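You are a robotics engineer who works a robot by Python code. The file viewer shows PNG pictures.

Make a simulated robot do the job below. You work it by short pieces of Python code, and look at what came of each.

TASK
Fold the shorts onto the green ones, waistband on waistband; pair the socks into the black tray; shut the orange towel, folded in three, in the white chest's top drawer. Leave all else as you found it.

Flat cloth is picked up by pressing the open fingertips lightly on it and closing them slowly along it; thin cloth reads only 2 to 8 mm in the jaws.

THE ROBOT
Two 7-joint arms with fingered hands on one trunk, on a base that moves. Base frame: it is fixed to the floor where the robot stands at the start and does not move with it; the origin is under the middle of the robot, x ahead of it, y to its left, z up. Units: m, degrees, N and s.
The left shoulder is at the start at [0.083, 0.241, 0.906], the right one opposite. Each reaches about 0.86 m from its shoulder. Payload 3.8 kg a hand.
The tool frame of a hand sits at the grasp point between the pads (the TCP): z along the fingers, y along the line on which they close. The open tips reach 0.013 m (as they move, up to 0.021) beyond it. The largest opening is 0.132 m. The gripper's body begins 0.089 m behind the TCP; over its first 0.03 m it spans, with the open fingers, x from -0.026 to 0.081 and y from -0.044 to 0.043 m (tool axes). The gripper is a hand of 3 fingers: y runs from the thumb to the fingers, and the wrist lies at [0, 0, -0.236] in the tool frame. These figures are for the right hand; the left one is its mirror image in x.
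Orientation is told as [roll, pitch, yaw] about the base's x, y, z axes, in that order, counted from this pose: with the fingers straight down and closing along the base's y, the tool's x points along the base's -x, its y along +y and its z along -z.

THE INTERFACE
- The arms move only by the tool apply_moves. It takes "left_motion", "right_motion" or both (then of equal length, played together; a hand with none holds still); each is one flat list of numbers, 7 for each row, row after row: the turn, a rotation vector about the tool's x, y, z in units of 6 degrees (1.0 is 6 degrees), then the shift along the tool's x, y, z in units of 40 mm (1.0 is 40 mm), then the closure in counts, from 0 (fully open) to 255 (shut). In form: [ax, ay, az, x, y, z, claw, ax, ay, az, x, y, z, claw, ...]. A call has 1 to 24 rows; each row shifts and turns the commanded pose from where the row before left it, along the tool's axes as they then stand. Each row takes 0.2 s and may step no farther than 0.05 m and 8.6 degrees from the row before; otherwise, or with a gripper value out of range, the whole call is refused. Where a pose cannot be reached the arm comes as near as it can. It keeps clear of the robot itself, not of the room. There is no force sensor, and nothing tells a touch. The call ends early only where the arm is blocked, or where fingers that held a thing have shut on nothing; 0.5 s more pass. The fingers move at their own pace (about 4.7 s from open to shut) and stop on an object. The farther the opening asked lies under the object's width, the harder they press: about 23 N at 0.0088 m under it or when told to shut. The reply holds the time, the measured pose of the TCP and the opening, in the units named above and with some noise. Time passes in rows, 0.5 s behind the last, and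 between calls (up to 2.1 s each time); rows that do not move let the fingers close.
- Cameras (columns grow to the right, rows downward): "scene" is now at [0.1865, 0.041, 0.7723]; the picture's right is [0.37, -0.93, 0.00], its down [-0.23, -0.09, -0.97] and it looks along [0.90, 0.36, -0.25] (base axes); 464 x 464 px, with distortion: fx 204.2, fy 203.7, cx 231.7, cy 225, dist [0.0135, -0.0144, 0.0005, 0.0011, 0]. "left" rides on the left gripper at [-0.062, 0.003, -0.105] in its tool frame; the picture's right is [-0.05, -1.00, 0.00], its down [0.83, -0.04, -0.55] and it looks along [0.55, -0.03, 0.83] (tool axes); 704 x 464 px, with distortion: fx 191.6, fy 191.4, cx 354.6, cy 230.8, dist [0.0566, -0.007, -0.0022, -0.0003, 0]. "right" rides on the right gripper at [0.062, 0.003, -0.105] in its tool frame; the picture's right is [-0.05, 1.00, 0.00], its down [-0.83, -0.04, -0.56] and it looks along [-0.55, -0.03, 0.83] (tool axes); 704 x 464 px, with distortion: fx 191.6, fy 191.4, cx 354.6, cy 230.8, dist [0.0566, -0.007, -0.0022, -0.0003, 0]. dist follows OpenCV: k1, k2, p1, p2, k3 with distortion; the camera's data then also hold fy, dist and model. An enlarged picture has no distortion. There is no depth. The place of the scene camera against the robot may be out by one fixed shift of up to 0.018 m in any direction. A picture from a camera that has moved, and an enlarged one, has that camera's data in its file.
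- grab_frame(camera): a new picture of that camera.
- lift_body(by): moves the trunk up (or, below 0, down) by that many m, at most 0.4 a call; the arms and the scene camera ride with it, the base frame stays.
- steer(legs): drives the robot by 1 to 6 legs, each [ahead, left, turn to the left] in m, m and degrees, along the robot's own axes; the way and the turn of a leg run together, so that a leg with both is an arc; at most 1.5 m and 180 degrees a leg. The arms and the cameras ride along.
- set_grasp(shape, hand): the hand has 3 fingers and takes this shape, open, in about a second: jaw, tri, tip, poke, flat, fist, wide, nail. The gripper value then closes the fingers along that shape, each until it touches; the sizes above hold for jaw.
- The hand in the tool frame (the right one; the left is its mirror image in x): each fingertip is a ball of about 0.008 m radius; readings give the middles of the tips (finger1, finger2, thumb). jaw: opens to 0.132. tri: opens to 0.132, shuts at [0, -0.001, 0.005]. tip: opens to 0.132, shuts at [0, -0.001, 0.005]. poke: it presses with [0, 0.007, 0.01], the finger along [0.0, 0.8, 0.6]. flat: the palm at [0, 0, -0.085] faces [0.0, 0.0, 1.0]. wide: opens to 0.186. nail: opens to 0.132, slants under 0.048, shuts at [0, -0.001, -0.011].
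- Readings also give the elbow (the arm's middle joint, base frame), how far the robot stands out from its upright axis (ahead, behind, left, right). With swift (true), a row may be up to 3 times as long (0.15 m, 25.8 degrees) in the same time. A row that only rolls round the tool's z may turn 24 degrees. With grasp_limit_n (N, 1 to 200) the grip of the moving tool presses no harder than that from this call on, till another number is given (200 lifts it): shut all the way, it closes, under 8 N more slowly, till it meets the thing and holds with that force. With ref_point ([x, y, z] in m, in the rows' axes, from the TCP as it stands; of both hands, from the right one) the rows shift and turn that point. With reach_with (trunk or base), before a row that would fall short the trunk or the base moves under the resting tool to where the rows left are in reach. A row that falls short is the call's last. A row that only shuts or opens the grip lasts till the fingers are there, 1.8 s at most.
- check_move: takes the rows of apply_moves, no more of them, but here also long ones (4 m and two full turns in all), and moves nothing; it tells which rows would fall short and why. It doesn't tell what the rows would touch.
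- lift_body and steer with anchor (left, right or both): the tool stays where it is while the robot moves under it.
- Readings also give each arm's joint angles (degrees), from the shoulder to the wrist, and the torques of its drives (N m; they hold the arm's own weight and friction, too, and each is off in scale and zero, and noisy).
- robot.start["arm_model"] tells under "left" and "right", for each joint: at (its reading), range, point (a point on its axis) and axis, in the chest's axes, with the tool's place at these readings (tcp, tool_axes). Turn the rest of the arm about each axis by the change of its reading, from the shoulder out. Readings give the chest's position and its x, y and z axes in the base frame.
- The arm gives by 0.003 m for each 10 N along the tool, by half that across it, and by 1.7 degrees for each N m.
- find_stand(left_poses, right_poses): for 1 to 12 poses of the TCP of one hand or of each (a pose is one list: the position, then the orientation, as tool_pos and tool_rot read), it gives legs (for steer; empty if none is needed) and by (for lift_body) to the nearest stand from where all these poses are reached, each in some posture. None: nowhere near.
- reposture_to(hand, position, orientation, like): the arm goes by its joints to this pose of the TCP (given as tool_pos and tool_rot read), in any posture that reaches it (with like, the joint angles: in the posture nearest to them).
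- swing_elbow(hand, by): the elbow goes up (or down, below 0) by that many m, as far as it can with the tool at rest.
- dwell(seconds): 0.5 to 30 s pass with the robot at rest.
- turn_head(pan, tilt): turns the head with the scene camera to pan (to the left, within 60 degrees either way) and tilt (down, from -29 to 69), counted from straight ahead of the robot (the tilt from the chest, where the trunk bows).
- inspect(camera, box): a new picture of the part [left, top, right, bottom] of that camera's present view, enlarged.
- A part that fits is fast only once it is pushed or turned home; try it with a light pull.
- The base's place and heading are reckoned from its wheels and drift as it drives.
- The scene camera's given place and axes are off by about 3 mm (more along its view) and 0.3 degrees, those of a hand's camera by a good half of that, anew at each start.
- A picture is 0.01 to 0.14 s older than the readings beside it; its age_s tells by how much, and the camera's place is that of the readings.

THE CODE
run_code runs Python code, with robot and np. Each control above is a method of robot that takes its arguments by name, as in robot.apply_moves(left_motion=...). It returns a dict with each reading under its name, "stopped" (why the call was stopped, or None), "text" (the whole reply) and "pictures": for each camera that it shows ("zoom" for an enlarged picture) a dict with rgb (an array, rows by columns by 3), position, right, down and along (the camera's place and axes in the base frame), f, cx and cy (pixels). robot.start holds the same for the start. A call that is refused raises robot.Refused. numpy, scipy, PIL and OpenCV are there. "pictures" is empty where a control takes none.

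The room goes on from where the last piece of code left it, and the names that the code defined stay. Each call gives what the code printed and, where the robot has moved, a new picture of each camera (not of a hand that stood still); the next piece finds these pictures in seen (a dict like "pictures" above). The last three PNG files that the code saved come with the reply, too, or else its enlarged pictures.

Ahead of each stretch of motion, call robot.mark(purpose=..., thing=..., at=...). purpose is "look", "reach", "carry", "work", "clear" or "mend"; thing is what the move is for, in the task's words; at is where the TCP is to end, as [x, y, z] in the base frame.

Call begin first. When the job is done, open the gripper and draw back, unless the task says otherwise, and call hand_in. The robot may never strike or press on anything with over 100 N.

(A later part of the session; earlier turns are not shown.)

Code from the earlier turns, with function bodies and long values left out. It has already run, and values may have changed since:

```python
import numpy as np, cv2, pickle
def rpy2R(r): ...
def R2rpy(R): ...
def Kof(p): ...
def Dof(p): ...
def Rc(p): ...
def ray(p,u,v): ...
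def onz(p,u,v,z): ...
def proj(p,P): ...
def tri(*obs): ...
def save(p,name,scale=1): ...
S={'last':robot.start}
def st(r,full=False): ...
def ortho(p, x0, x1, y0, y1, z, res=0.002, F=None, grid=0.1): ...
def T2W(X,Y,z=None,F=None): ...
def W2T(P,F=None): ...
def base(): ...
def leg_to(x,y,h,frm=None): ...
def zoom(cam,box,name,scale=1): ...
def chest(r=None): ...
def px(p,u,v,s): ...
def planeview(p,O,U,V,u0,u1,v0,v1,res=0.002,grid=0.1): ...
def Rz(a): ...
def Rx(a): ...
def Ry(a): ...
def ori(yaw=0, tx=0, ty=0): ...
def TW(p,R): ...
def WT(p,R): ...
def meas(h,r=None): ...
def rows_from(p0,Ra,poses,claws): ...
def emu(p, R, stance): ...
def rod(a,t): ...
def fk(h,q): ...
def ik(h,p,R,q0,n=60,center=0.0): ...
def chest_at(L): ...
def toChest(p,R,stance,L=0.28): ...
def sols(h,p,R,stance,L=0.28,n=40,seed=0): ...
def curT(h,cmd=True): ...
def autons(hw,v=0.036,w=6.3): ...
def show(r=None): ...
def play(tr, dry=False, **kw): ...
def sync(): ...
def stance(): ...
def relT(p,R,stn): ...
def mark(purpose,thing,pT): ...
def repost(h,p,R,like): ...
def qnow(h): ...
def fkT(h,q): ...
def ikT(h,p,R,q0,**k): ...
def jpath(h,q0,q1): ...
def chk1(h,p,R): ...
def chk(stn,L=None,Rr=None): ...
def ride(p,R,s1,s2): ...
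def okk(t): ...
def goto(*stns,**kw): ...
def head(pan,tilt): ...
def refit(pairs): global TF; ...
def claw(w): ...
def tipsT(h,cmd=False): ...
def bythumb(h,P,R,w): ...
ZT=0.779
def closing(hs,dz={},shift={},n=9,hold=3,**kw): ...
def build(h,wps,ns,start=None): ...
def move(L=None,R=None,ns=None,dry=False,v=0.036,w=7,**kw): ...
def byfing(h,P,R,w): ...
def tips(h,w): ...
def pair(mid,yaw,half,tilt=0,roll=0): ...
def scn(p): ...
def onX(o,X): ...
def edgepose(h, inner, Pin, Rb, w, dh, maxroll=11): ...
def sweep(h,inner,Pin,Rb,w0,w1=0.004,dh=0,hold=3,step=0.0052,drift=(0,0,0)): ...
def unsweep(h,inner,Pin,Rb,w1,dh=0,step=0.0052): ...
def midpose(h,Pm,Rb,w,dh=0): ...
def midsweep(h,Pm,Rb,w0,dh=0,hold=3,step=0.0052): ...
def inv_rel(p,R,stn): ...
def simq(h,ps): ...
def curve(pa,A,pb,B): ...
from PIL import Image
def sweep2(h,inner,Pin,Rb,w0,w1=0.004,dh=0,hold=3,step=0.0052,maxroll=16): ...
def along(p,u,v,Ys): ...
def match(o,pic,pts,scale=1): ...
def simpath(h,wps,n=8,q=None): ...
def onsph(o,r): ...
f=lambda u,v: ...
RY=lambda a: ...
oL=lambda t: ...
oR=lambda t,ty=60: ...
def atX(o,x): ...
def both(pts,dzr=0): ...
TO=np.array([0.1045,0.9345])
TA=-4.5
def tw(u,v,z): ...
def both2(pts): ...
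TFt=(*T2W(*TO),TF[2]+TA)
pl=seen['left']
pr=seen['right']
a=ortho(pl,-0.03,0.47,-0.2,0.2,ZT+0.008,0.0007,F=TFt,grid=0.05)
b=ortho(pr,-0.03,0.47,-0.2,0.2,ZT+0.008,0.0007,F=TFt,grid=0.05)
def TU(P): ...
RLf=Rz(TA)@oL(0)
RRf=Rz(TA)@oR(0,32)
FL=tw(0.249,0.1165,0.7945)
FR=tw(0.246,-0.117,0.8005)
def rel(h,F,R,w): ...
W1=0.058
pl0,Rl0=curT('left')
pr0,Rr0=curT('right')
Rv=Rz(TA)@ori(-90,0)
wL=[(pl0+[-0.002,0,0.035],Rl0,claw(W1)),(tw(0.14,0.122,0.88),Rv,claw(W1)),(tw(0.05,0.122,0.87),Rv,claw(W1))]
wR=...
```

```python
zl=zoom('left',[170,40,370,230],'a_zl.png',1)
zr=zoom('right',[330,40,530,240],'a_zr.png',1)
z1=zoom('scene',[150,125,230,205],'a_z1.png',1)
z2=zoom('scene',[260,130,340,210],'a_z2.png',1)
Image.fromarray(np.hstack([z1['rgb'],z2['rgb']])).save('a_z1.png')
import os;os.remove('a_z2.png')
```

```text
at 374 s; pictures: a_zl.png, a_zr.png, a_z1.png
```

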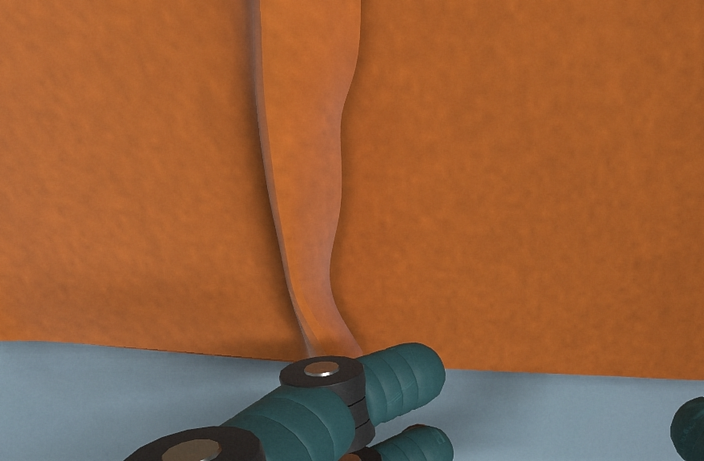

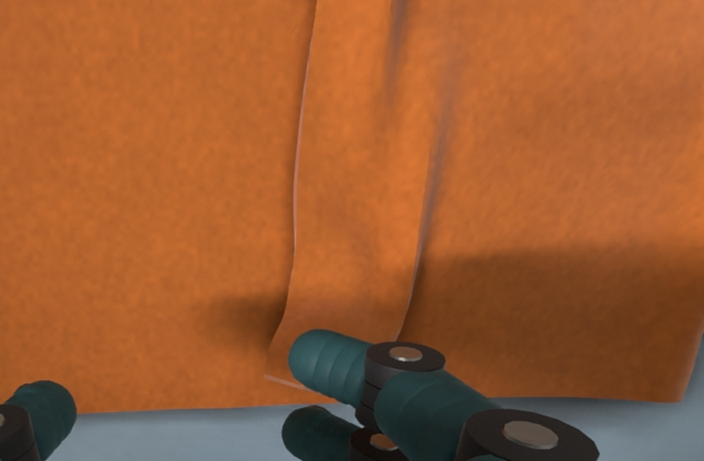

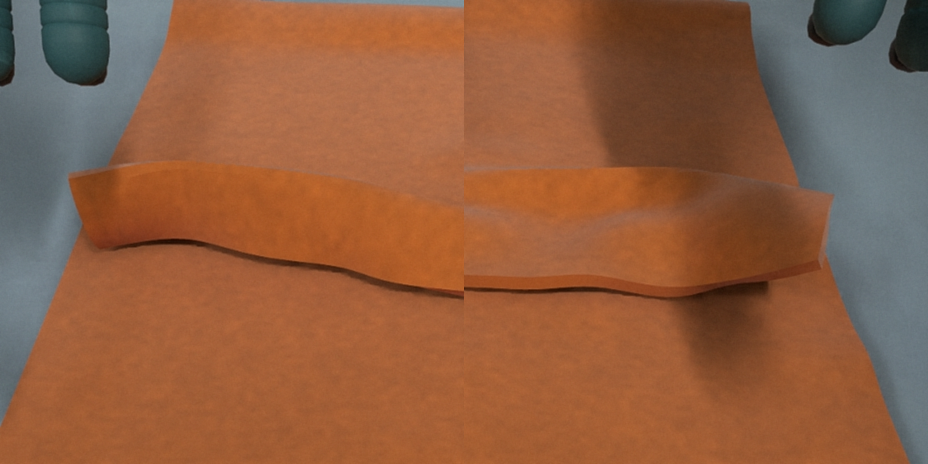

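```python
s=scn(z1)
def TUw(P): return TU(W2T(P)).round(3)
print('edge',[TUw(onz(s,u,v,ZT+0.006)) for u,v in [(103,247),(185,240),(300,264),(460,294)]],[TUw(onz(zl,u,v,ZT+0.006)) for u,v in [(358,345),(333,275),(343,130),(360,20)]])
print('right edge',[TUw(onz(zr,u,v,ZT+0.008)) for u,v in [(315,5),(296,180),(290,290)]])
for uv in [(170,162),(260,168),(340,180)]:
    P,e,_=match((s,*uv),zl,[(318,355),(298,300),(275,200),(262,100),(260,0)]);print('ridge',TU(P).round(3),e)
```

```text
edge [array([0.23 , 0.142, 0.785]), array([0.234, 0.115, 0.785]), array([0.222, 0.075, 0.785]), array([0.206, 0.021, 0.785])] [array([0.225, 0.139, 0.785]), array([0.23 , 0.11 , 0.785]), array([0.217, 0.062, 0.785]), array([0.206, 0.034, 0.785])]
right edge [array([ 0.198, -0.003,  0.787]), array([ 0.192, -0.06 ,  0.787]), array([ 0.191, -0.102,  0.787])]
ridge [0.229 0.113 0.817] 0.0001
ridge [0.231 0.085 0.814] 0.0002
ridge [0.23  0.06  0.811] 0.0
at 374 s; pictures: none, as the robot has not moved
```

```python
P=tw(0.237,0.108,0.803)
mark('mend','the orange towel',P)
move(L=[(P+[0,0,0.03],Rv,claw(0.036)),(P,Rv,claw(0.03)),(P,Rv,255)],ns=[4,2,1])
move(L=[(P+[0,0,0.04],Rv,255)],ns=[3])
zs=zoom('scene',[120,70,360,310],'a_zs.png',2)
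```

```text
t 377.5 stopped None stance [-0.2    0.948] -0.1 trunk [-0.48, 0.002]
  left [0.35  1.023 0.804] dev mm [ 0.6 -0.3  1. ] deg [0.1 0.2 0. ] w 0.0 q [  85   28  -88   61  -90   71 -134]
  right [0.235 0.794 0.88 ] dev mm [ 0.7 -0.3 -0.1] deg [ 0.2 -0.   0. ] w 0.0576 q [ 112   58 -125  108  115  -34   54]
t 378.5 stopped None stance [-0.2    0.948] -0.1 trunk [-0.48, 0.002]
  left [0.35  1.023 0.845] dev mm [ 0.6 -0.3  1.9] deg [0.1 0.1 0.1] w 0.0 q [  88   31  -86   65  -88   75 -132]
  right [0.234 0.794 0.88 ] dev mm [ 0.6 -0.2 -0.1] deg [ 0.2 -0.   0. ] w 0.0576 q [ 112   58 -125  108  115  -34   54]
at 379 s; pictures: scene, left, a_zs.png
```

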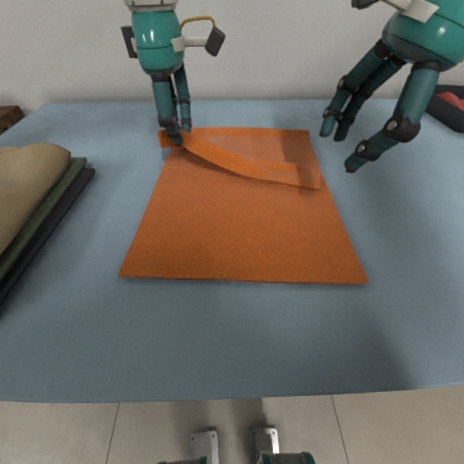

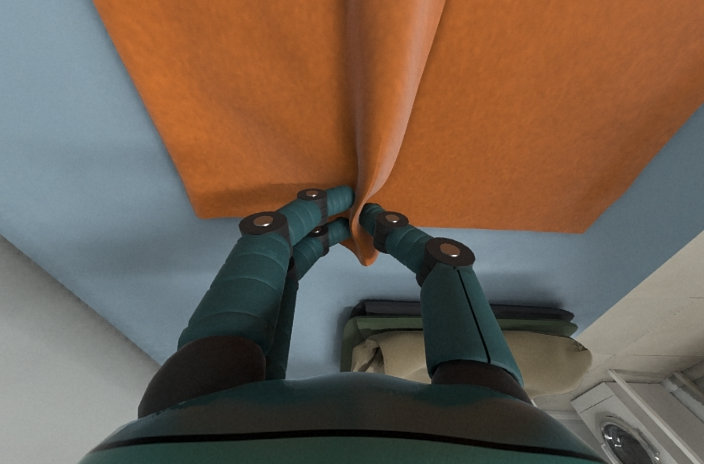

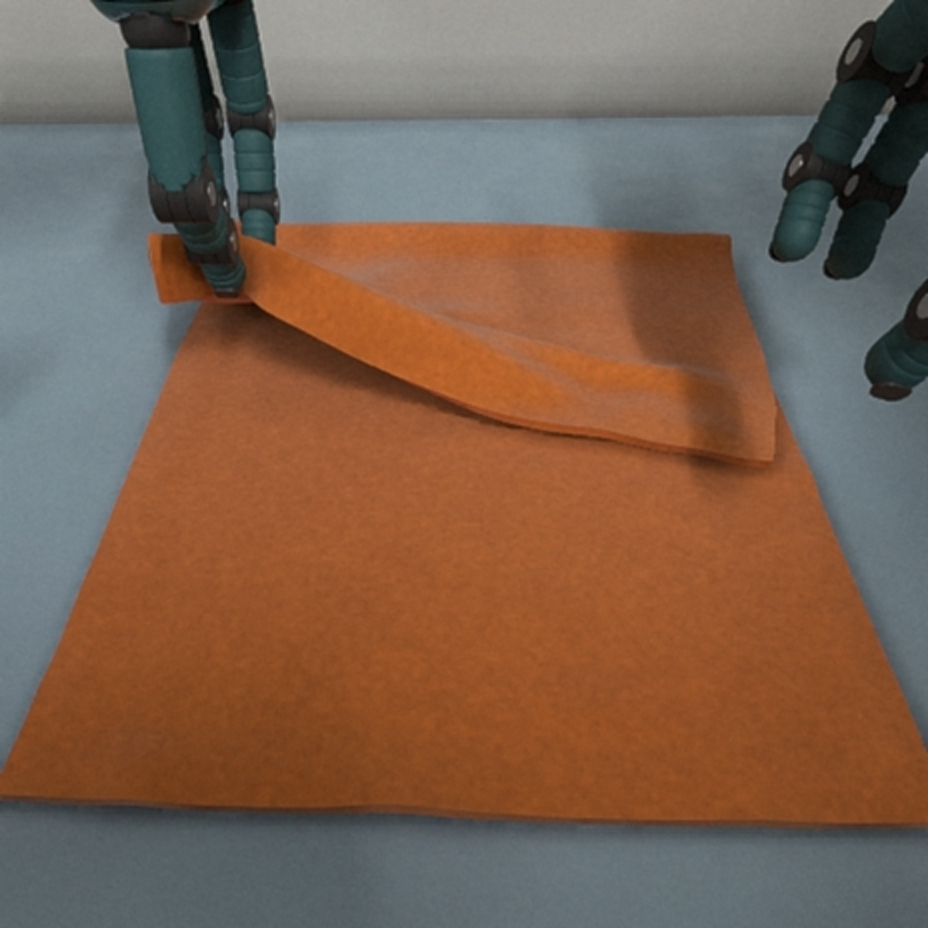

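```python
mark('clear','the orange towel',P+[0,0,0.06])
move(L=[(P+[0.002,0,0.04],Rv,claw(0.04)),(P+[0,0.004,0.065],Rv,claw(W1))],ns=[1,2])
zs=zoom('scene',[120,70,360,310],'a_zs.png',2)
```

```text
t 379.7 stopped None stance [-0.2    0.948] -0.1 trunk [-0.48, 0.002]
  left [0.35  1.028 0.869] dev mm [ 0.3 -0.   0.9] deg [0.1 0.2 0.1] w 0.0541 q [  90   33  -85   67  -87   76 -132]
  right [0.234 0.794 0.88 ] dev mm [ 0.6 -0.2 -0.2] deg [ 0.2 -0.   0. ] w 0.0576 q [ 112   58 -125  108  115  -34   54]
at 380 s; pictures: scene, left, a_zs.png
```

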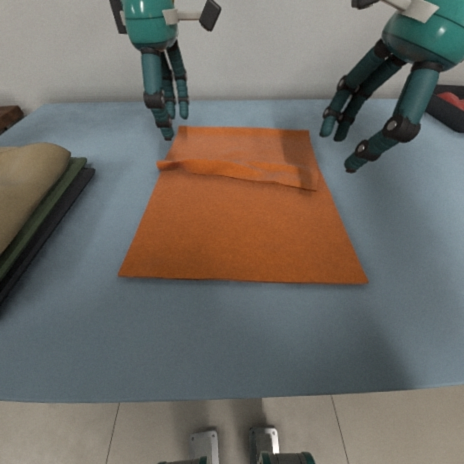

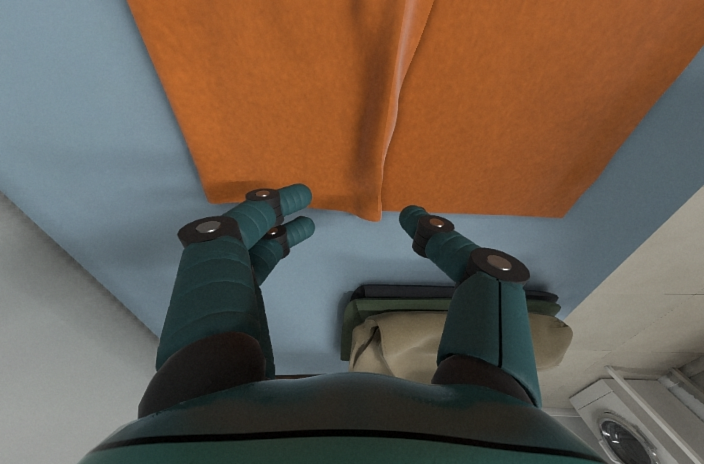

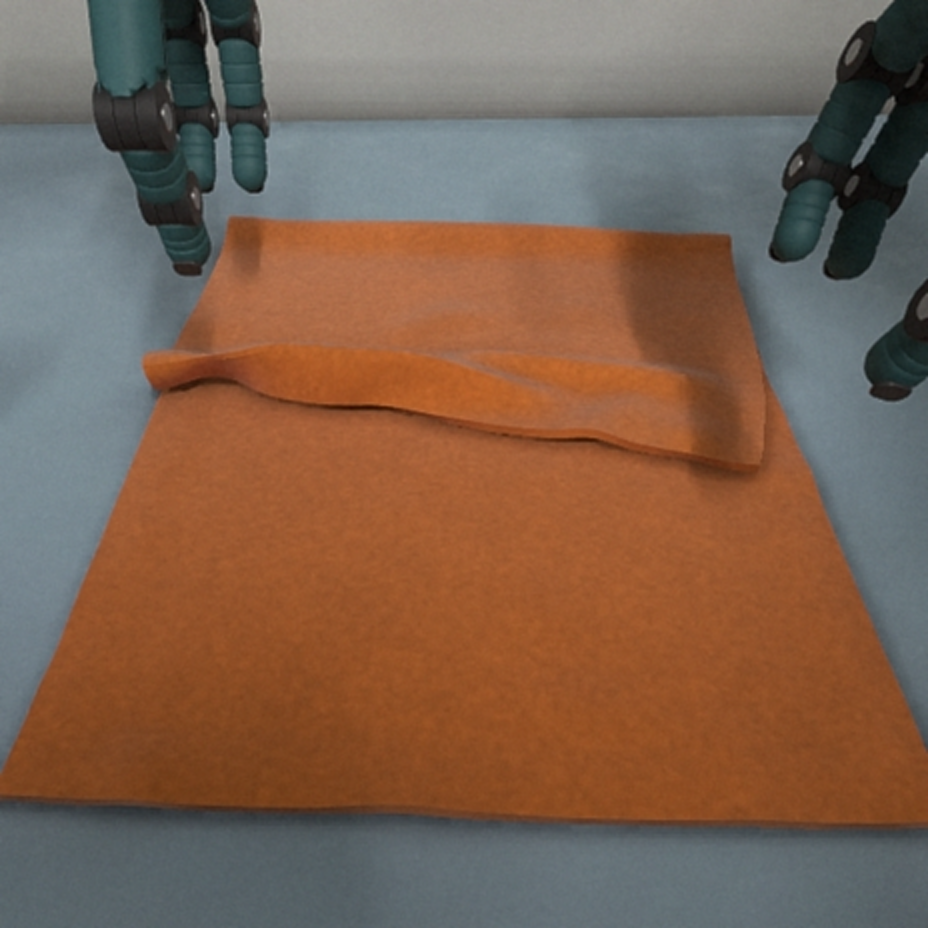

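```python
pl=seen['left'];pr=robot.grab_frame(camera='right')['pictures']['right']
a=ortho(pl,-0.03,0.45,-0.2,0.2,ZT+0.005,0.0007,F=TFt,grid=0.05);b=ortho(pr,-0.03,0.45,-0.2,0.2,ZT+0.005,0.0007,F=TFt,grid=0.05)
Image.fromarray(np.hstack([a,b])).save('a_o.png')
Image.fromarray(ortho(scn(zs),-0.03,0.45,-0.2,0.2,ZT+0.007,0.0007,F=TFt,grid=0.05)).save('a_o2.png')
zl=zoom('left',[290,100,450,260],'a_zl.png',1)
```

```text
at 380 s; pictures: a_o.png, a_o2.png, a_zl.png
```

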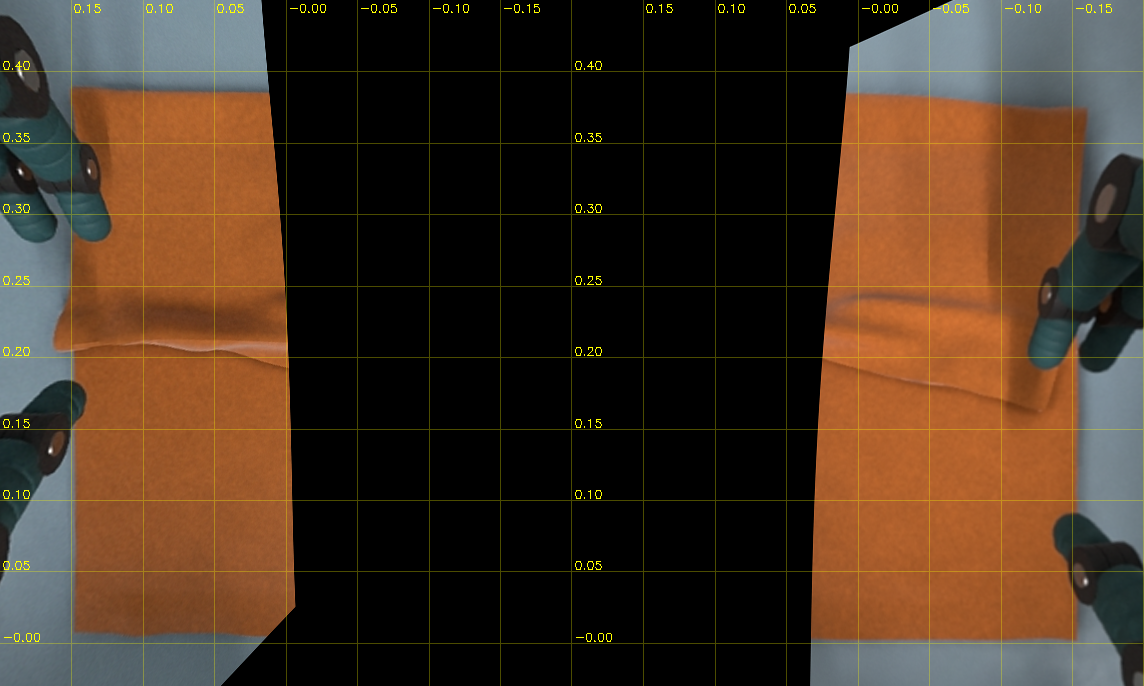

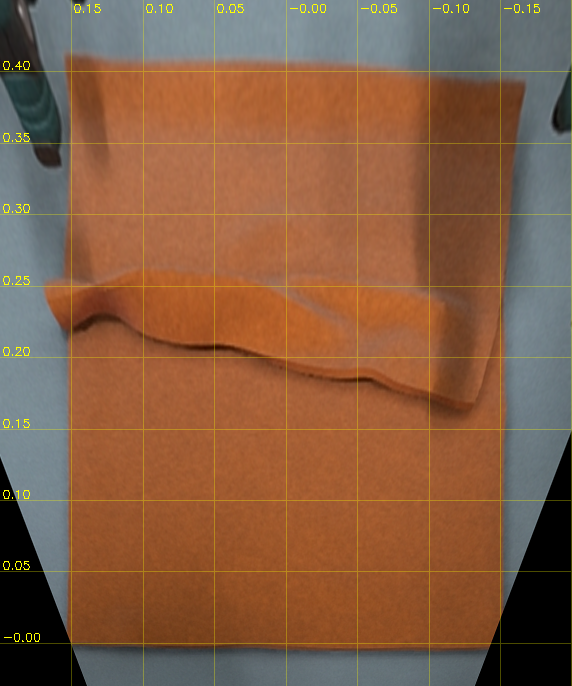

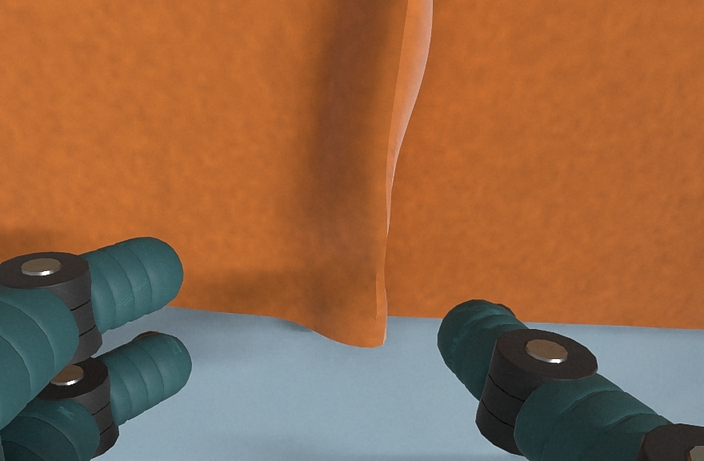

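```python
W3=0.093
gL=dict(h='left',inner='thumb',Pin=tw(0.186,0.10,0.7878),Rb=Rv);gR=dict(h='right',inner='thumb',Pin=tw(0.158,-0.085,0.787),Rb=Rv)
pL,RL=edgepose(**gL,w=W3,dh=-0.004);pR,RR=edgepose(**gR,w=W3,dh=-0.004)
pL2,RL2=edgepose(**gL,w=0.131,dh=-0.004);pR2,RR2=edgepose(**gR,w=0.131,dh=-0.004)
print([TU(x).round(3) for x in pL+tips('left',W3)@RL.T],[TU(x).round(3) for x in pR2+tips('right',0.131)@RR2.T])
print(chk(stance(),[(pL+[0,0,0.03],RL),(pL,RL),(pL2,RL2)],[(pR+[0,0,0.03],RR),(pR,RR),(pR2,RR2)]))
mark('mend','the orange towel',pL)
move(L=[(pL+[0,0,0.028],RL,claw(W3))],R=[(pR+[0,0,0.028],RR,claw(W3))],ns=[7])
print(S['last']['left_fingertips'],S['last']['right_fingertips'])
```

```text
[array([0.295, 0.088, 0.792]), array([0.295, 0.112, 0.792]), array([0.186, 0.1  , 0.788])] [array([ 0.305, -0.073,  0.791]), array([ 0.305, -0.097,  0.791]), array([ 0.158, -0.085,  0.787])]
every row is in reach
t 381.7 stopped None stance [-0.2    0.948] -0.1 trunk [-0.48, 0.002]
  left [0.353 1.015 0.823] dev mm [ 0.6 -0.2  1.1] deg [ 0.2  0.2 -0.4] w 0.0911 q [  87   29  -87   65  -91   71 -131]
  right [0.31  0.833 0.821] dev mm [ 0.4 -0.1 -0.1] deg [ 0.2 -0.   0.1] w 0.0887 q [ 108   33 -126   82  115  -44   60]
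[[-0.0122, 0.0534, 0.0055], [0.0122, 0.0537, 0.0041], [0.0008, -0.0563, 0.0052]] [[0.012, 0.0534, 0.0048], [-0.0121, 0.0536, 0.0046], [-0.0001, -0.0559, 0.0044]]
at 382 s; pictures: scene, right, left
```

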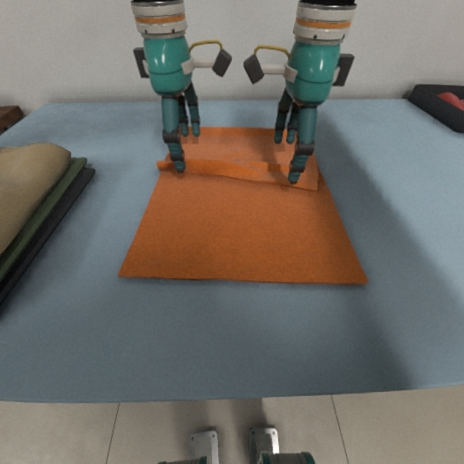

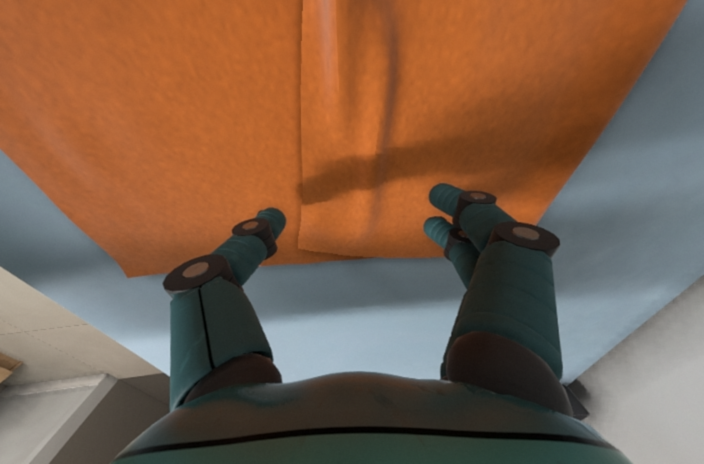

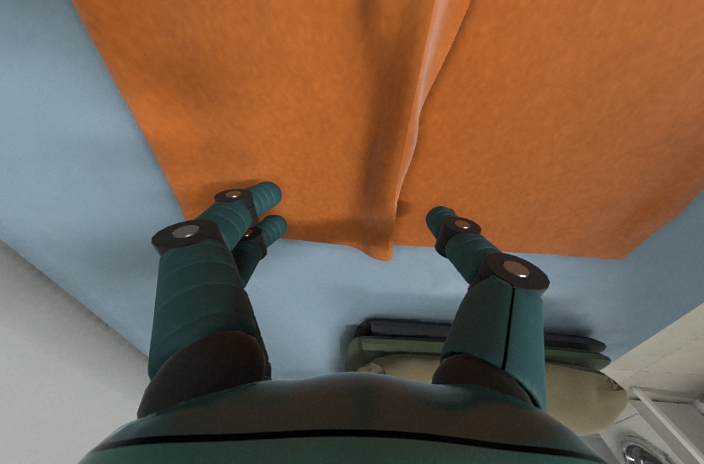

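```python
gL['Pin']=gL['Pin']-[0,0,0.0014]
ws=np.linspace(W3,0.131,9)
tL=[edgepose(**gL,w=w,dh=-0.0035) for w in ws];tR=[edgepose(**gR,w=w,dh=-0.0035) for w in ws]
move(L=[(*tL[0],claw(W3))],R=[(*tR[0],claw(W3))],ns=[3])
print(tipsT('left')[:,2],tipsT('right')[:,2])
cs=[max(0,claw(w+0.002)) for w in ws[1:]]
play({'left':(tL[1:],cs),'right':(tR[1:],cs)})
print([TU(x).round(3) for x in tipsT('left')],[TU(x).round(3) for x in tipsT('right')])
zs=zoom('scene',[120,70,360,310],'a_zs.png',2)
```

```text
t 382.7 stopped None stance [-0.2    0.948] -0.1 trunk [-0.48, 0.002]
  left [0.353 1.015 0.796] dev mm [ 0.5 -0.   3.2] deg [ 0.2 -0.1 -0.4] w 0.0915 q [  84   27  -88   61  -92   69 -132]
  right [0.311 0.833 0.794] dev mm [0.6 0.3 1.1] deg [ 0.3 -0.3  0.1] w 0.0889 q [ 104   31 -126   79  114  -42   60]
[0.793 0.793 0.788] [0.792 0.792 0.787]
t 384.7 stopped None stance [-0.2    0.948] -0.1 trunk [-0.48, 0.002]
  left [0.372 1.013 0.795] dev mm [ 0.5 -0.8  2.7] deg [0.2 0.2 0.1] w 0.1319 q [  85   23  -87   51  -90   70 -138]
  right [0.329 0.831 0.794] dev mm [-0.  -0.2  1. ] deg [0.2 0.4 0.1] w 0.1312 q [ 102   31 -123   72  116  -47   54]
[array([0.338, 0.088, 0.793]), array([0.337, 0.112, 0.792]), array([0.185, 0.099, 0.79 ])] [array([ 0.306, -0.073,  0.792]), array([ 0.306, -0.097,  0.791]), array([ 0.159, -0.085,  0.787])]
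at 385 s; pictures: scene, right, left, a_zs.png
```

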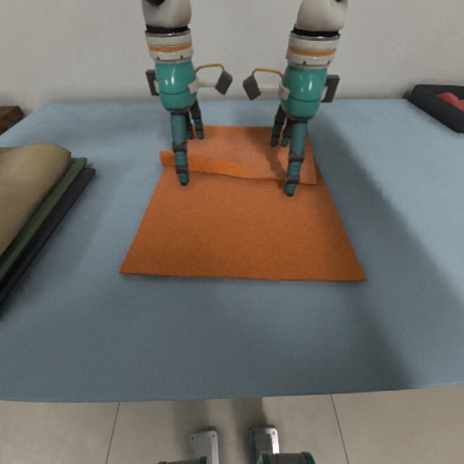

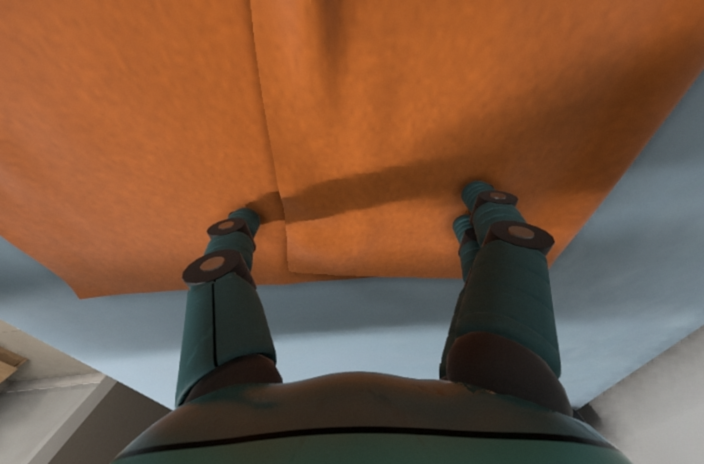

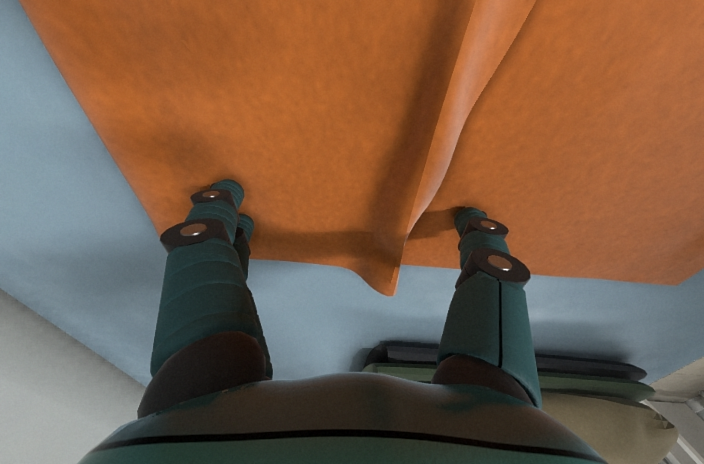

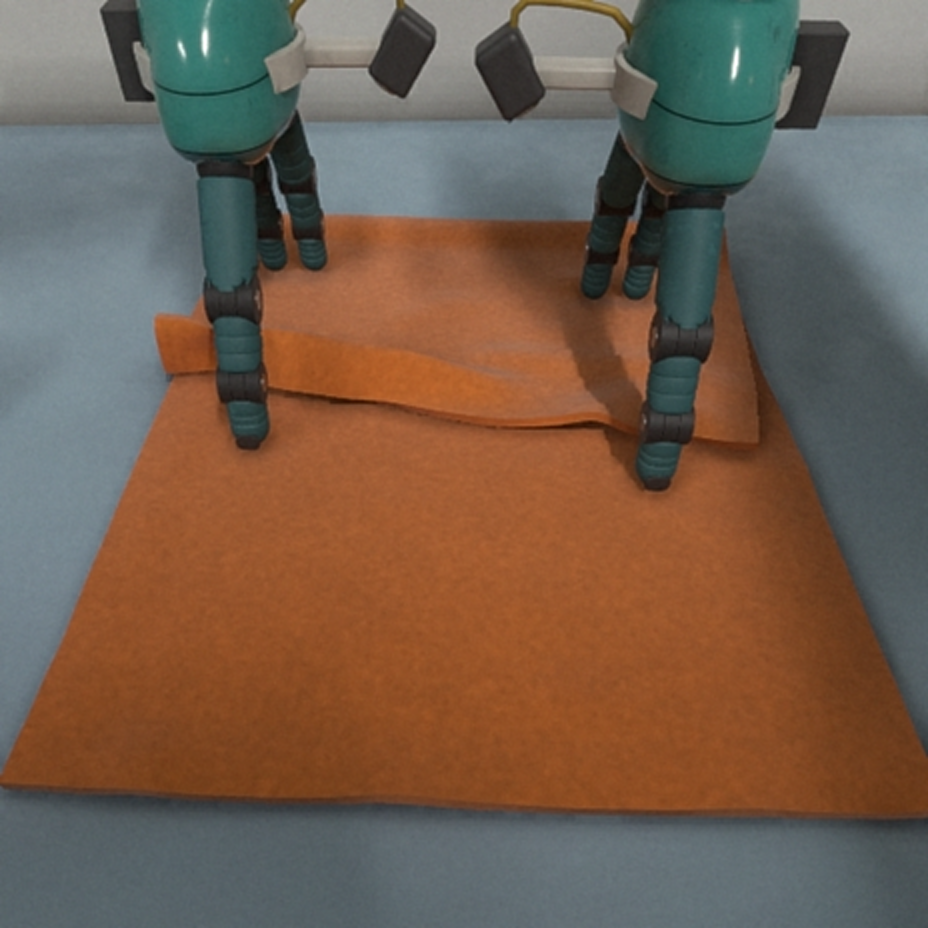

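```python
W1=0.056
gL=dict(h='left',inner='fingers',Pin=tw(0.065,0.121,0.7855),Rb=Rv);gR=dict(h='right',inner='fingers',Pin=tw(0.064,-0.124,0.7862),Rb=Rv)
pL,RL=edgepose(**gL,w=W1,dh=0.003);pR,RR=edgepose(**gR,w=W1,dh=0.003)
pl0,Rl0=curT('left');pr0,Rr0=curT('right')
wL=[(pl0+[-0.002,0,0.035],Rl0,claw(0.122)),(pL+[0.07,0,0.06],RL,claw(0.085)),(pL+[0,0,0.03],RL,claw(W1))]
wR=[(pr0+[-0.002,0,0.035],Rr0,claw(0.122)),(pR+[0.06,0,0.06],RR,claw(0.085)),(pR+[0,0,0.03],RR,claw(W1))]
print(chk(stance(),[w[:2] for w in wL]+[(pL,RL)],[w[:2] for w in wR]+[(pR,RR)]))
mark('reach','the orange towel',pL)
move(L=wL,R=wR,ns=[2,6,5],dry=True)
move(L=wL,R=wR,ns=[2,6,5])
pl=robot.grab_frame(camera='left')['pictures']['left'];pr=robot.grab_frame(camera='right')['pictures']['right']
a=ortho(pl,-0.05,0.45,-0.0,0.2,ZT+0.004,0.0006,F=TFt,grid=0.05);b=ortho(pr,-0.05,0.45,-0.2,0.0,ZT+0.004,0.0006,F=TFt,grid=0.05)
Image.fromarray(np.hstack([a,b])).save('a_o.png')
```

```text
every row is in reach
rows [2, 6, 5]
every row is in reach
t 387.9 stopped None stance [-0.2    0.948] -0.1 trunk [-0.48, 0.002]
  left [0.144 1.053 0.82 ] dev mm [0.5 0.6 1.7] deg [ 0.   0.2 -0.5] w 0.0512 q [  84   49  -94  122 -110   70  -90]
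  right [0.124 0.81  0.82 ] dev mm [0.9 1.  0.4] deg [0.2 0.2 0.1] w 0.0564 q [ 111   44 -128  127   71  -42  112]
at 388 s; pictures: scene, right, left, a_o.png
```

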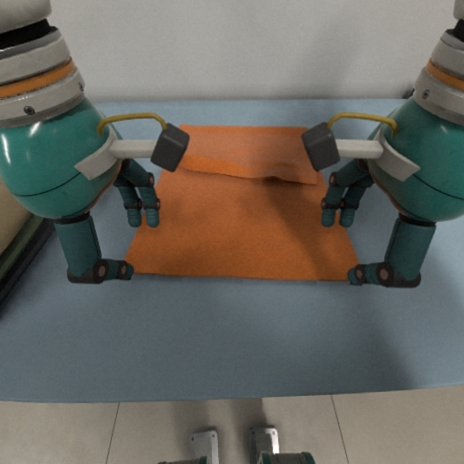

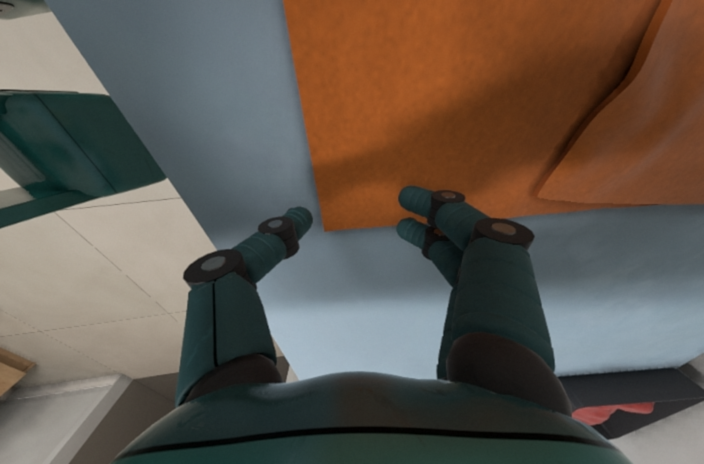

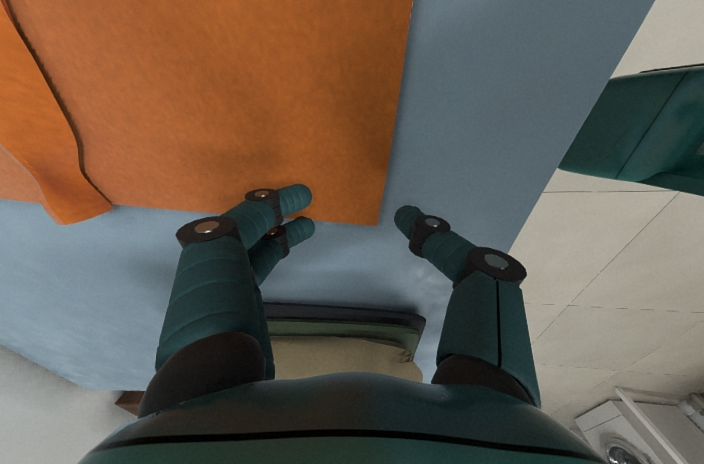

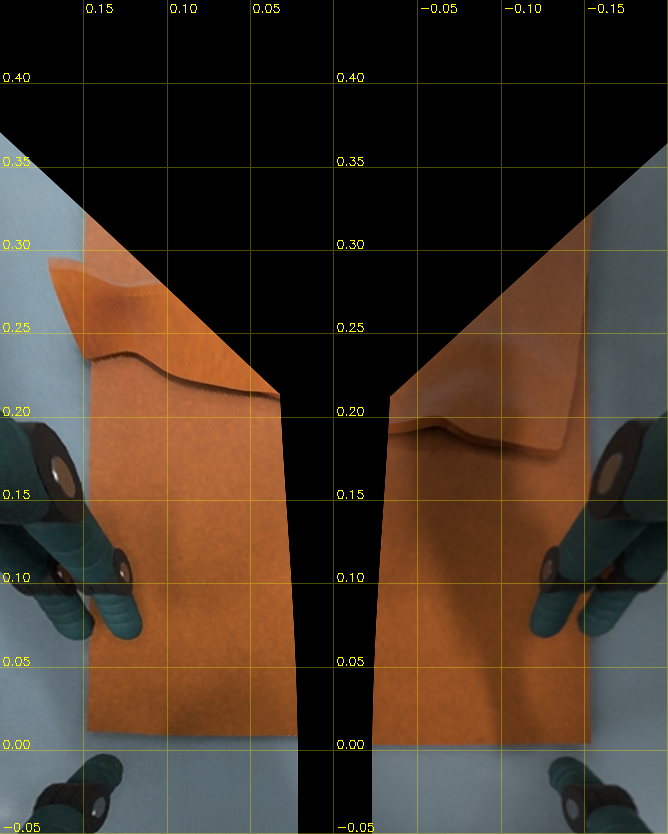

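```python
gL['Pin']=tw(0.070,0.120,0.7851);gR['Pin']=tw(0.064,-0.125,0.7857)
pL,RL=edgepose(**gL,w=W1,dh=0.003);pR,RR=edgepose(**gR,w=W1,dh=0.003)
move(L=[(pL+[0,0,0.008],RL,claw(W1)),(pL,RL,claw(W1))],R=[(pR+[0,0,0.008],RR,claw(W1)),(pR,RR,claw(W1))],ns=[1,2])
print(tipsT('left')[:,2],tipsT('right')[:,2])
tr={'left':sweep(**gL,w0=W1,dh=0.0037),'right':sweep(**gR,w0=W1,dh=0.0037)}
play(tr,dry=True)
play(tr)
print([TU(x).round(3) for x in tipsT('left')],[TU(x).round(3) for x in tipsT('right')])
zl=zoom('left',[270,140,450,290],'a_zl.png');zr=zoom('right',[270,140,450,290],'a_zr.png')
```

```text
t 389.0 stopped None stance [-0.2    0.948] -0.1 trunk [-0.48, 0.002]
  left [0.149 1.051 0.794] dev mm [ 0.6 -0.   5.5] deg [ 0.1  0.5 -0.5] w 0.0558 q [  81   47  -95  118 -112   68  -92]
  right [0.122 0.808 0.793] dev mm [-0.6  0.1  4.2] deg [0.2 0.6 0.3] w 0.0561 q [ 106   42 -128  124   67  -41  113]
[0.791 0.791 0.788] [0.79  0.79  0.787]
every row is in reach
t 392.2 stopped None stance [-0.2    0.948] -0.1 trunk [-0.48, 0.002]
  left [0.178 1.049 0.791] dev mm [ 0.  -0.5  4.8] deg [-0.1  0.2 -0.2] w 0.0134 q [  80   46  -96  118 -122   68  -88]
  right [0.153 0.806 0.79 ] dev mm [0.2 0.9 2.5] deg [-0.  -0.1  0.2] w 0.0145 q [ 105   42 -128  124   55  -46  122]
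[array([0.077, 0.108, 0.79 ]), array([0.076, 0.132, 0.79 ]), array([0.057, 0.119, 0.79 ])] [array([ 0.069, -0.112,  0.789]), array([ 0.069, -0.136,  0.789]), array([ 0.05 , -0.124,  0.788])]
at 392 s; pictures: scene, right, left, a_zl.png, a_zr.png
```

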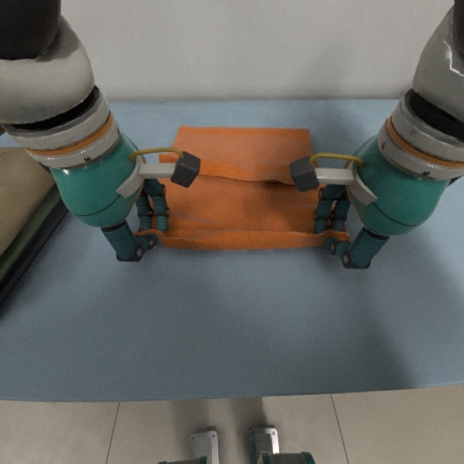

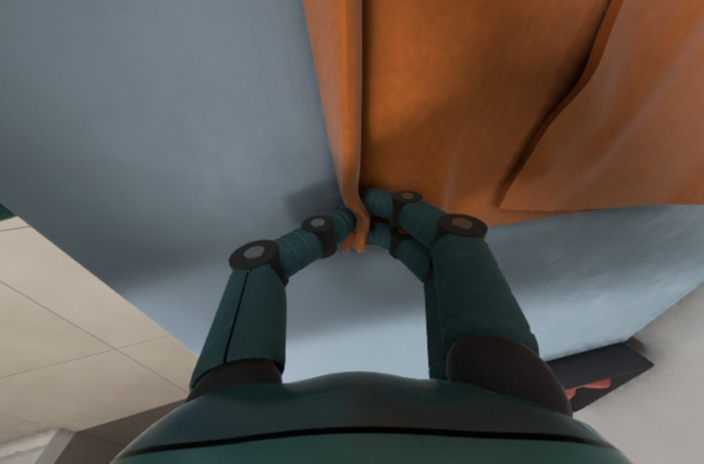

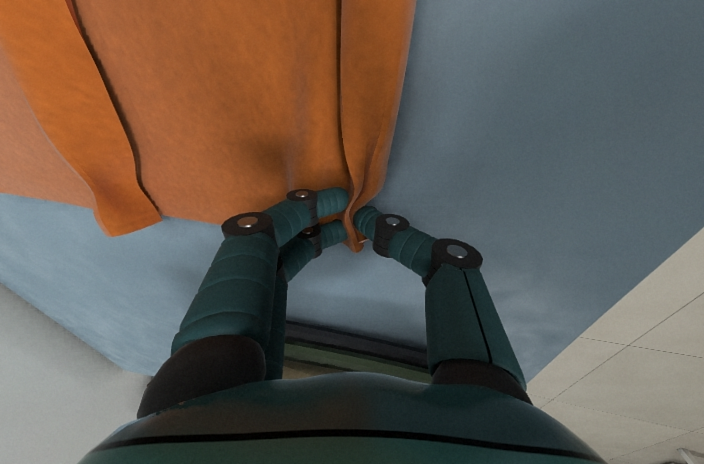

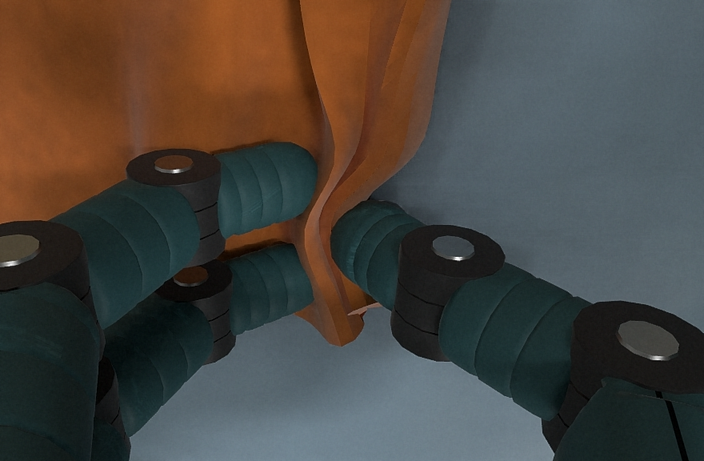

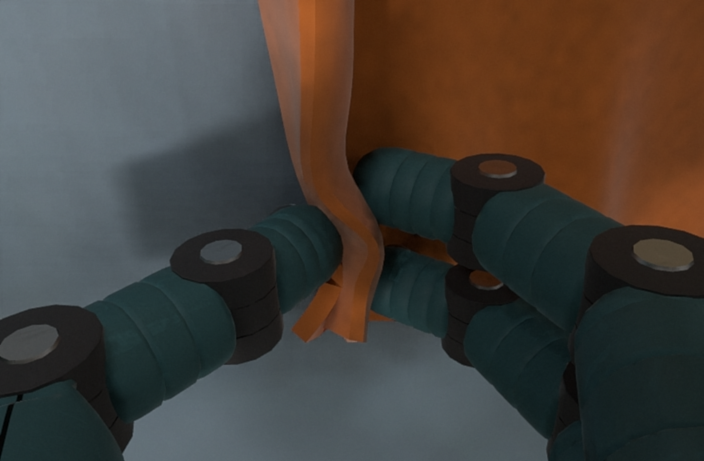

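```python
pts=[(0.072,0.83),(0.125,0.88),(0.195,0.902),(0.26,0.885),(0.298,0.845),(0.312,0.815)]
Rv0=curT('left')[1];Rv1=curT('right')[1]
ts=[0,0,0,0,0,0]
wL=[(tw(u,0.1195,z-0.0017),Rv,255) for u,z in pts];wR=[(tw(u-0.005,-0.1235,z),Rv,255) for u,z in pts]
mark('work','the orange towel',wL[-1][0])
ns=[2,3,3,3,3,2]
move(L=wL,R=wR,ns=ns,dry=True)
```

```text
rows [2, 3, 3, 3, 3, 2]
left hand would fall short: row 16 (row 16: the arm is stretched; short by 0.015 m and 0.0 degrees; the last pose is in reach with the trunk moved by -0.1 m; with reach_with the robot looks for a place from which the rows are in reach)
at 392 s; pictures: scene
```

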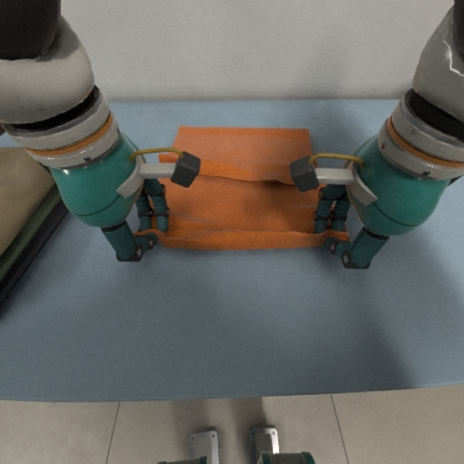

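```python
ts=[0,0,3,8,12,14]
wL=[(tw(u,0.1195,z-0.0017),Rz(TA)@ori(-90,t),255) for (u,z),t in zip(pts,ts)];wR=[(tw(u-0.005,-0.1235,z),Rz(TA)@ori(-90,t),255) for (u,z),t in zip(pts,ts)]
t=chk(stance(),[w[:2] for w in wL]+[(tw(0.335,0.12,0.815),Rz(TA)@ori(-90,18))],[w[:2] for w in wR]+[(tw(0.33,-0.124,0.815),Rz(TA)@ori(-90,18))]);print(t)
assert t.startswith('every')
move(L=wL,R=wR,ns=ns)
zs=zoom('scene',[120,50,360,290],'a_zs.png',2)
```

```text
every row is in reach
t 395.9 stopped None stance [-0.2    0.948] -0.1 trunk [-0.48, 0.002]
  left [0.426 1.029 0.815] dev mm [ 0.9 -0.5  1.2] deg [ 0.3  0.1 -0.2] w 0.01 q [  86   26  -88   54  -97   61 -135]
  right [0.402 0.788 0.816] dev mm [0.8 0.5 0.8] deg [-0.  -0.2  0. ] w 0.0139 q [  99   36 -118   70  100  -44   58]
at 396 s; pictures: scene, right, left, a_zs.png
```

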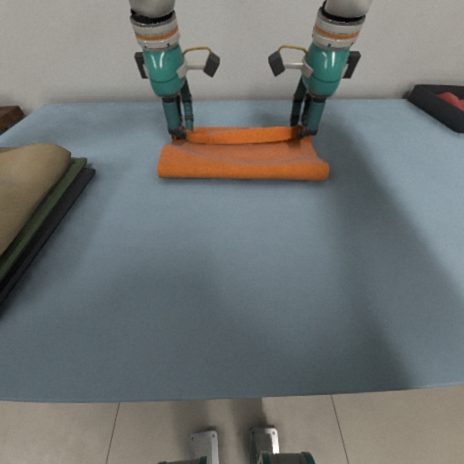

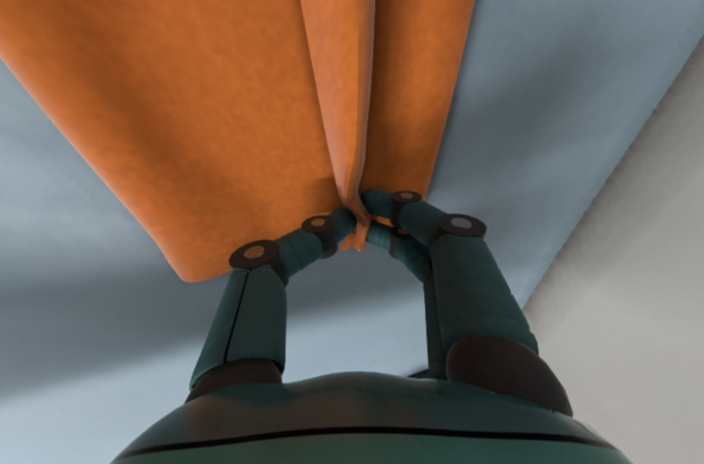

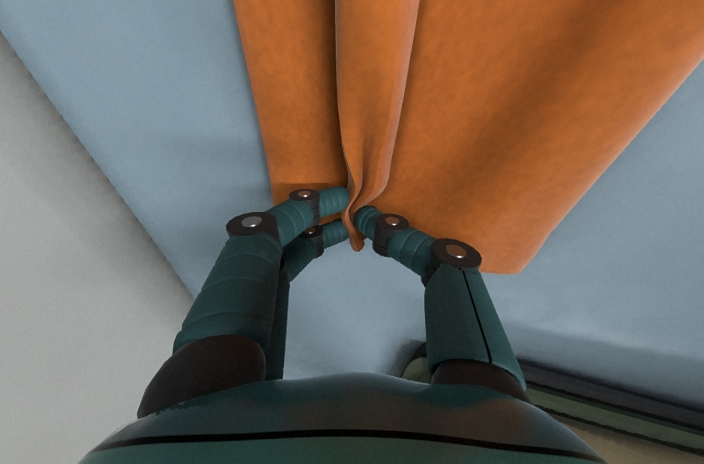

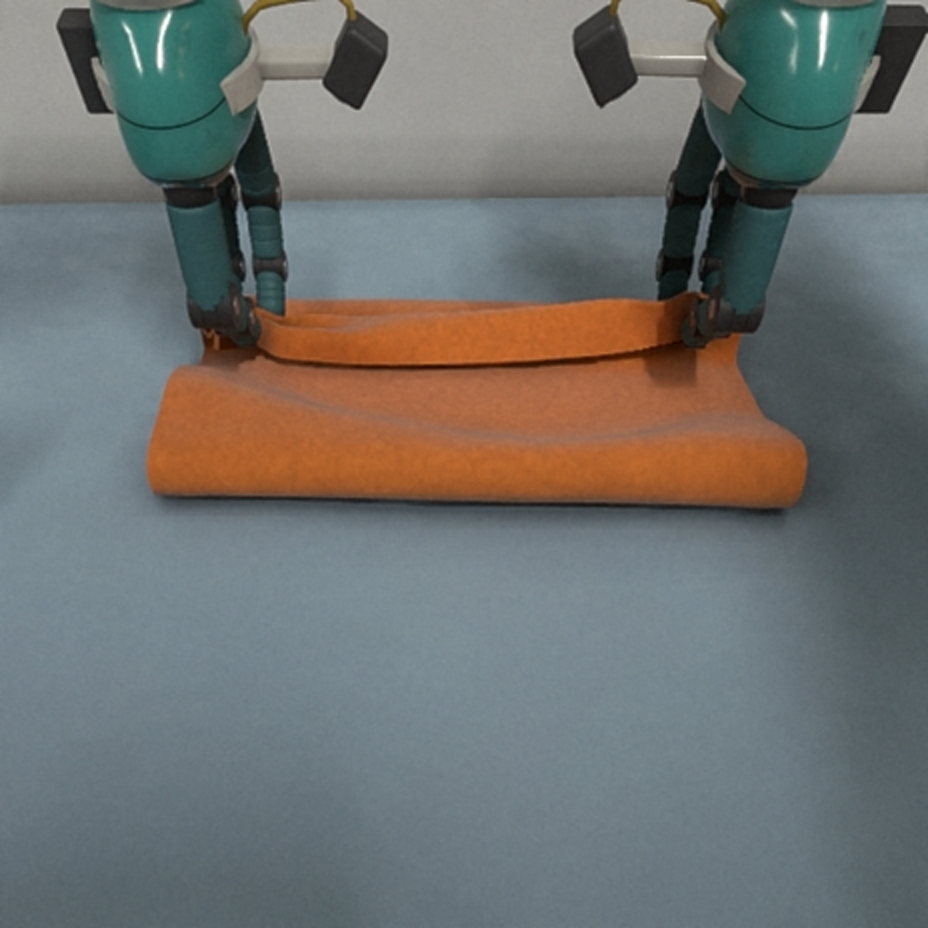

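```python
pl=seen['left'];pr=seen['right']
a=ortho(pl,0.13,0.45,-0.0,0.2,ZT+0.011,0.0005,F=TFt,grid=0.05);b=ortho(pr,0.13,0.45,-0.2,0.0,ZT+0.011,0.0005,F=TFt,grid=0.05)
Image.fromarray(np.hstack([a,b])).save('a_o.png')
s=scn(zs);print([TUw(onz(*px(s,u,v,2),ZT+0.005)) for u,v in [(155,492),(480,500),(795,505)]])
print([TU(x).round(3) for x in tipsT('left')],[TU(x).round(3) for x in tipsT('right')])
```

```text
[array([0.202, 0.153, 0.784]), array([ 0.2  , -0.006,  0.784]), array([ 0.199, -0.157,  0.784])]
[array([0.326, 0.107, 0.813]), array([0.325, 0.131, 0.813]), array([0.306, 0.119, 0.812])] [array([ 0.319, -0.111,  0.816]), array([ 0.319, -0.135,  0.816]), array([ 0.3  , -0.122,  0.814])]
at 396 s; pictures: a_o.png
```

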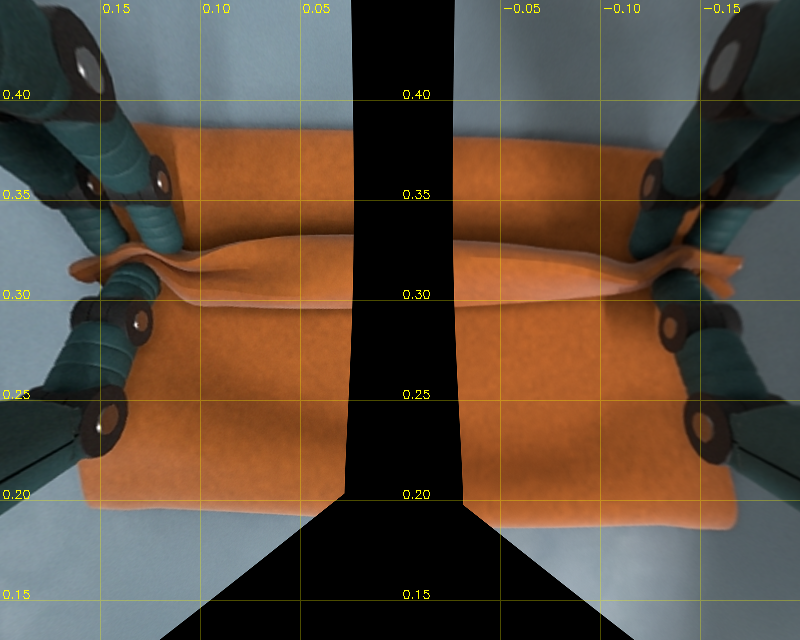

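```python
def relt(h,P,t,w): 
    R=Rz(TA)@ori(-90,t);return (bythumb(h,P,R,w),R,claw(w) if w>0.011 else 255)
TL=tw(0.312,0.119,0.803);TR=tw(0.305,-0.1225,0.804)
wL=[relt('left',TL,14,0.010),relt('left',TL,15,0.022),relt('left',TL+[0.004,0,0],20,0.058)]
wR=[relt('right',TR,14,0.010),relt('right',TR,15,0.022),relt('right',TR+[0.004,0,0],20,0.058)]
mark('clear','the orange towel',wL[-1][0])
move(L=wL,R=wR,ns=[2,2,7],dry=True)
move(L=wL,R=wR,ns=[2,2,7])
zs=zoom('scene',[130,60,350,280],'a_zs.png',2)
```

```text
rows [2, 2, 7]
every row is in reach
t 398.6 stopped None stance [-0.2    0.948] -0.1 trunk [-0.48, 0.002]
  left [0.464 1.026 0.82 ] dev mm [ 1.2 -0.4  0.8] deg [ 0.1 -0.  -0.1] w 0.0568 q [  86   23  -88   47 -100   56 -138]
  right [0.438 0.786 0.821] dev mm [0.9 0.6 0.4] deg [0.1 0.2 0. ] w 0.0566 q [  99   34 -119   65   98  -40   58]
at 399 s; pictures: scene, right, left, a_zs.png
```

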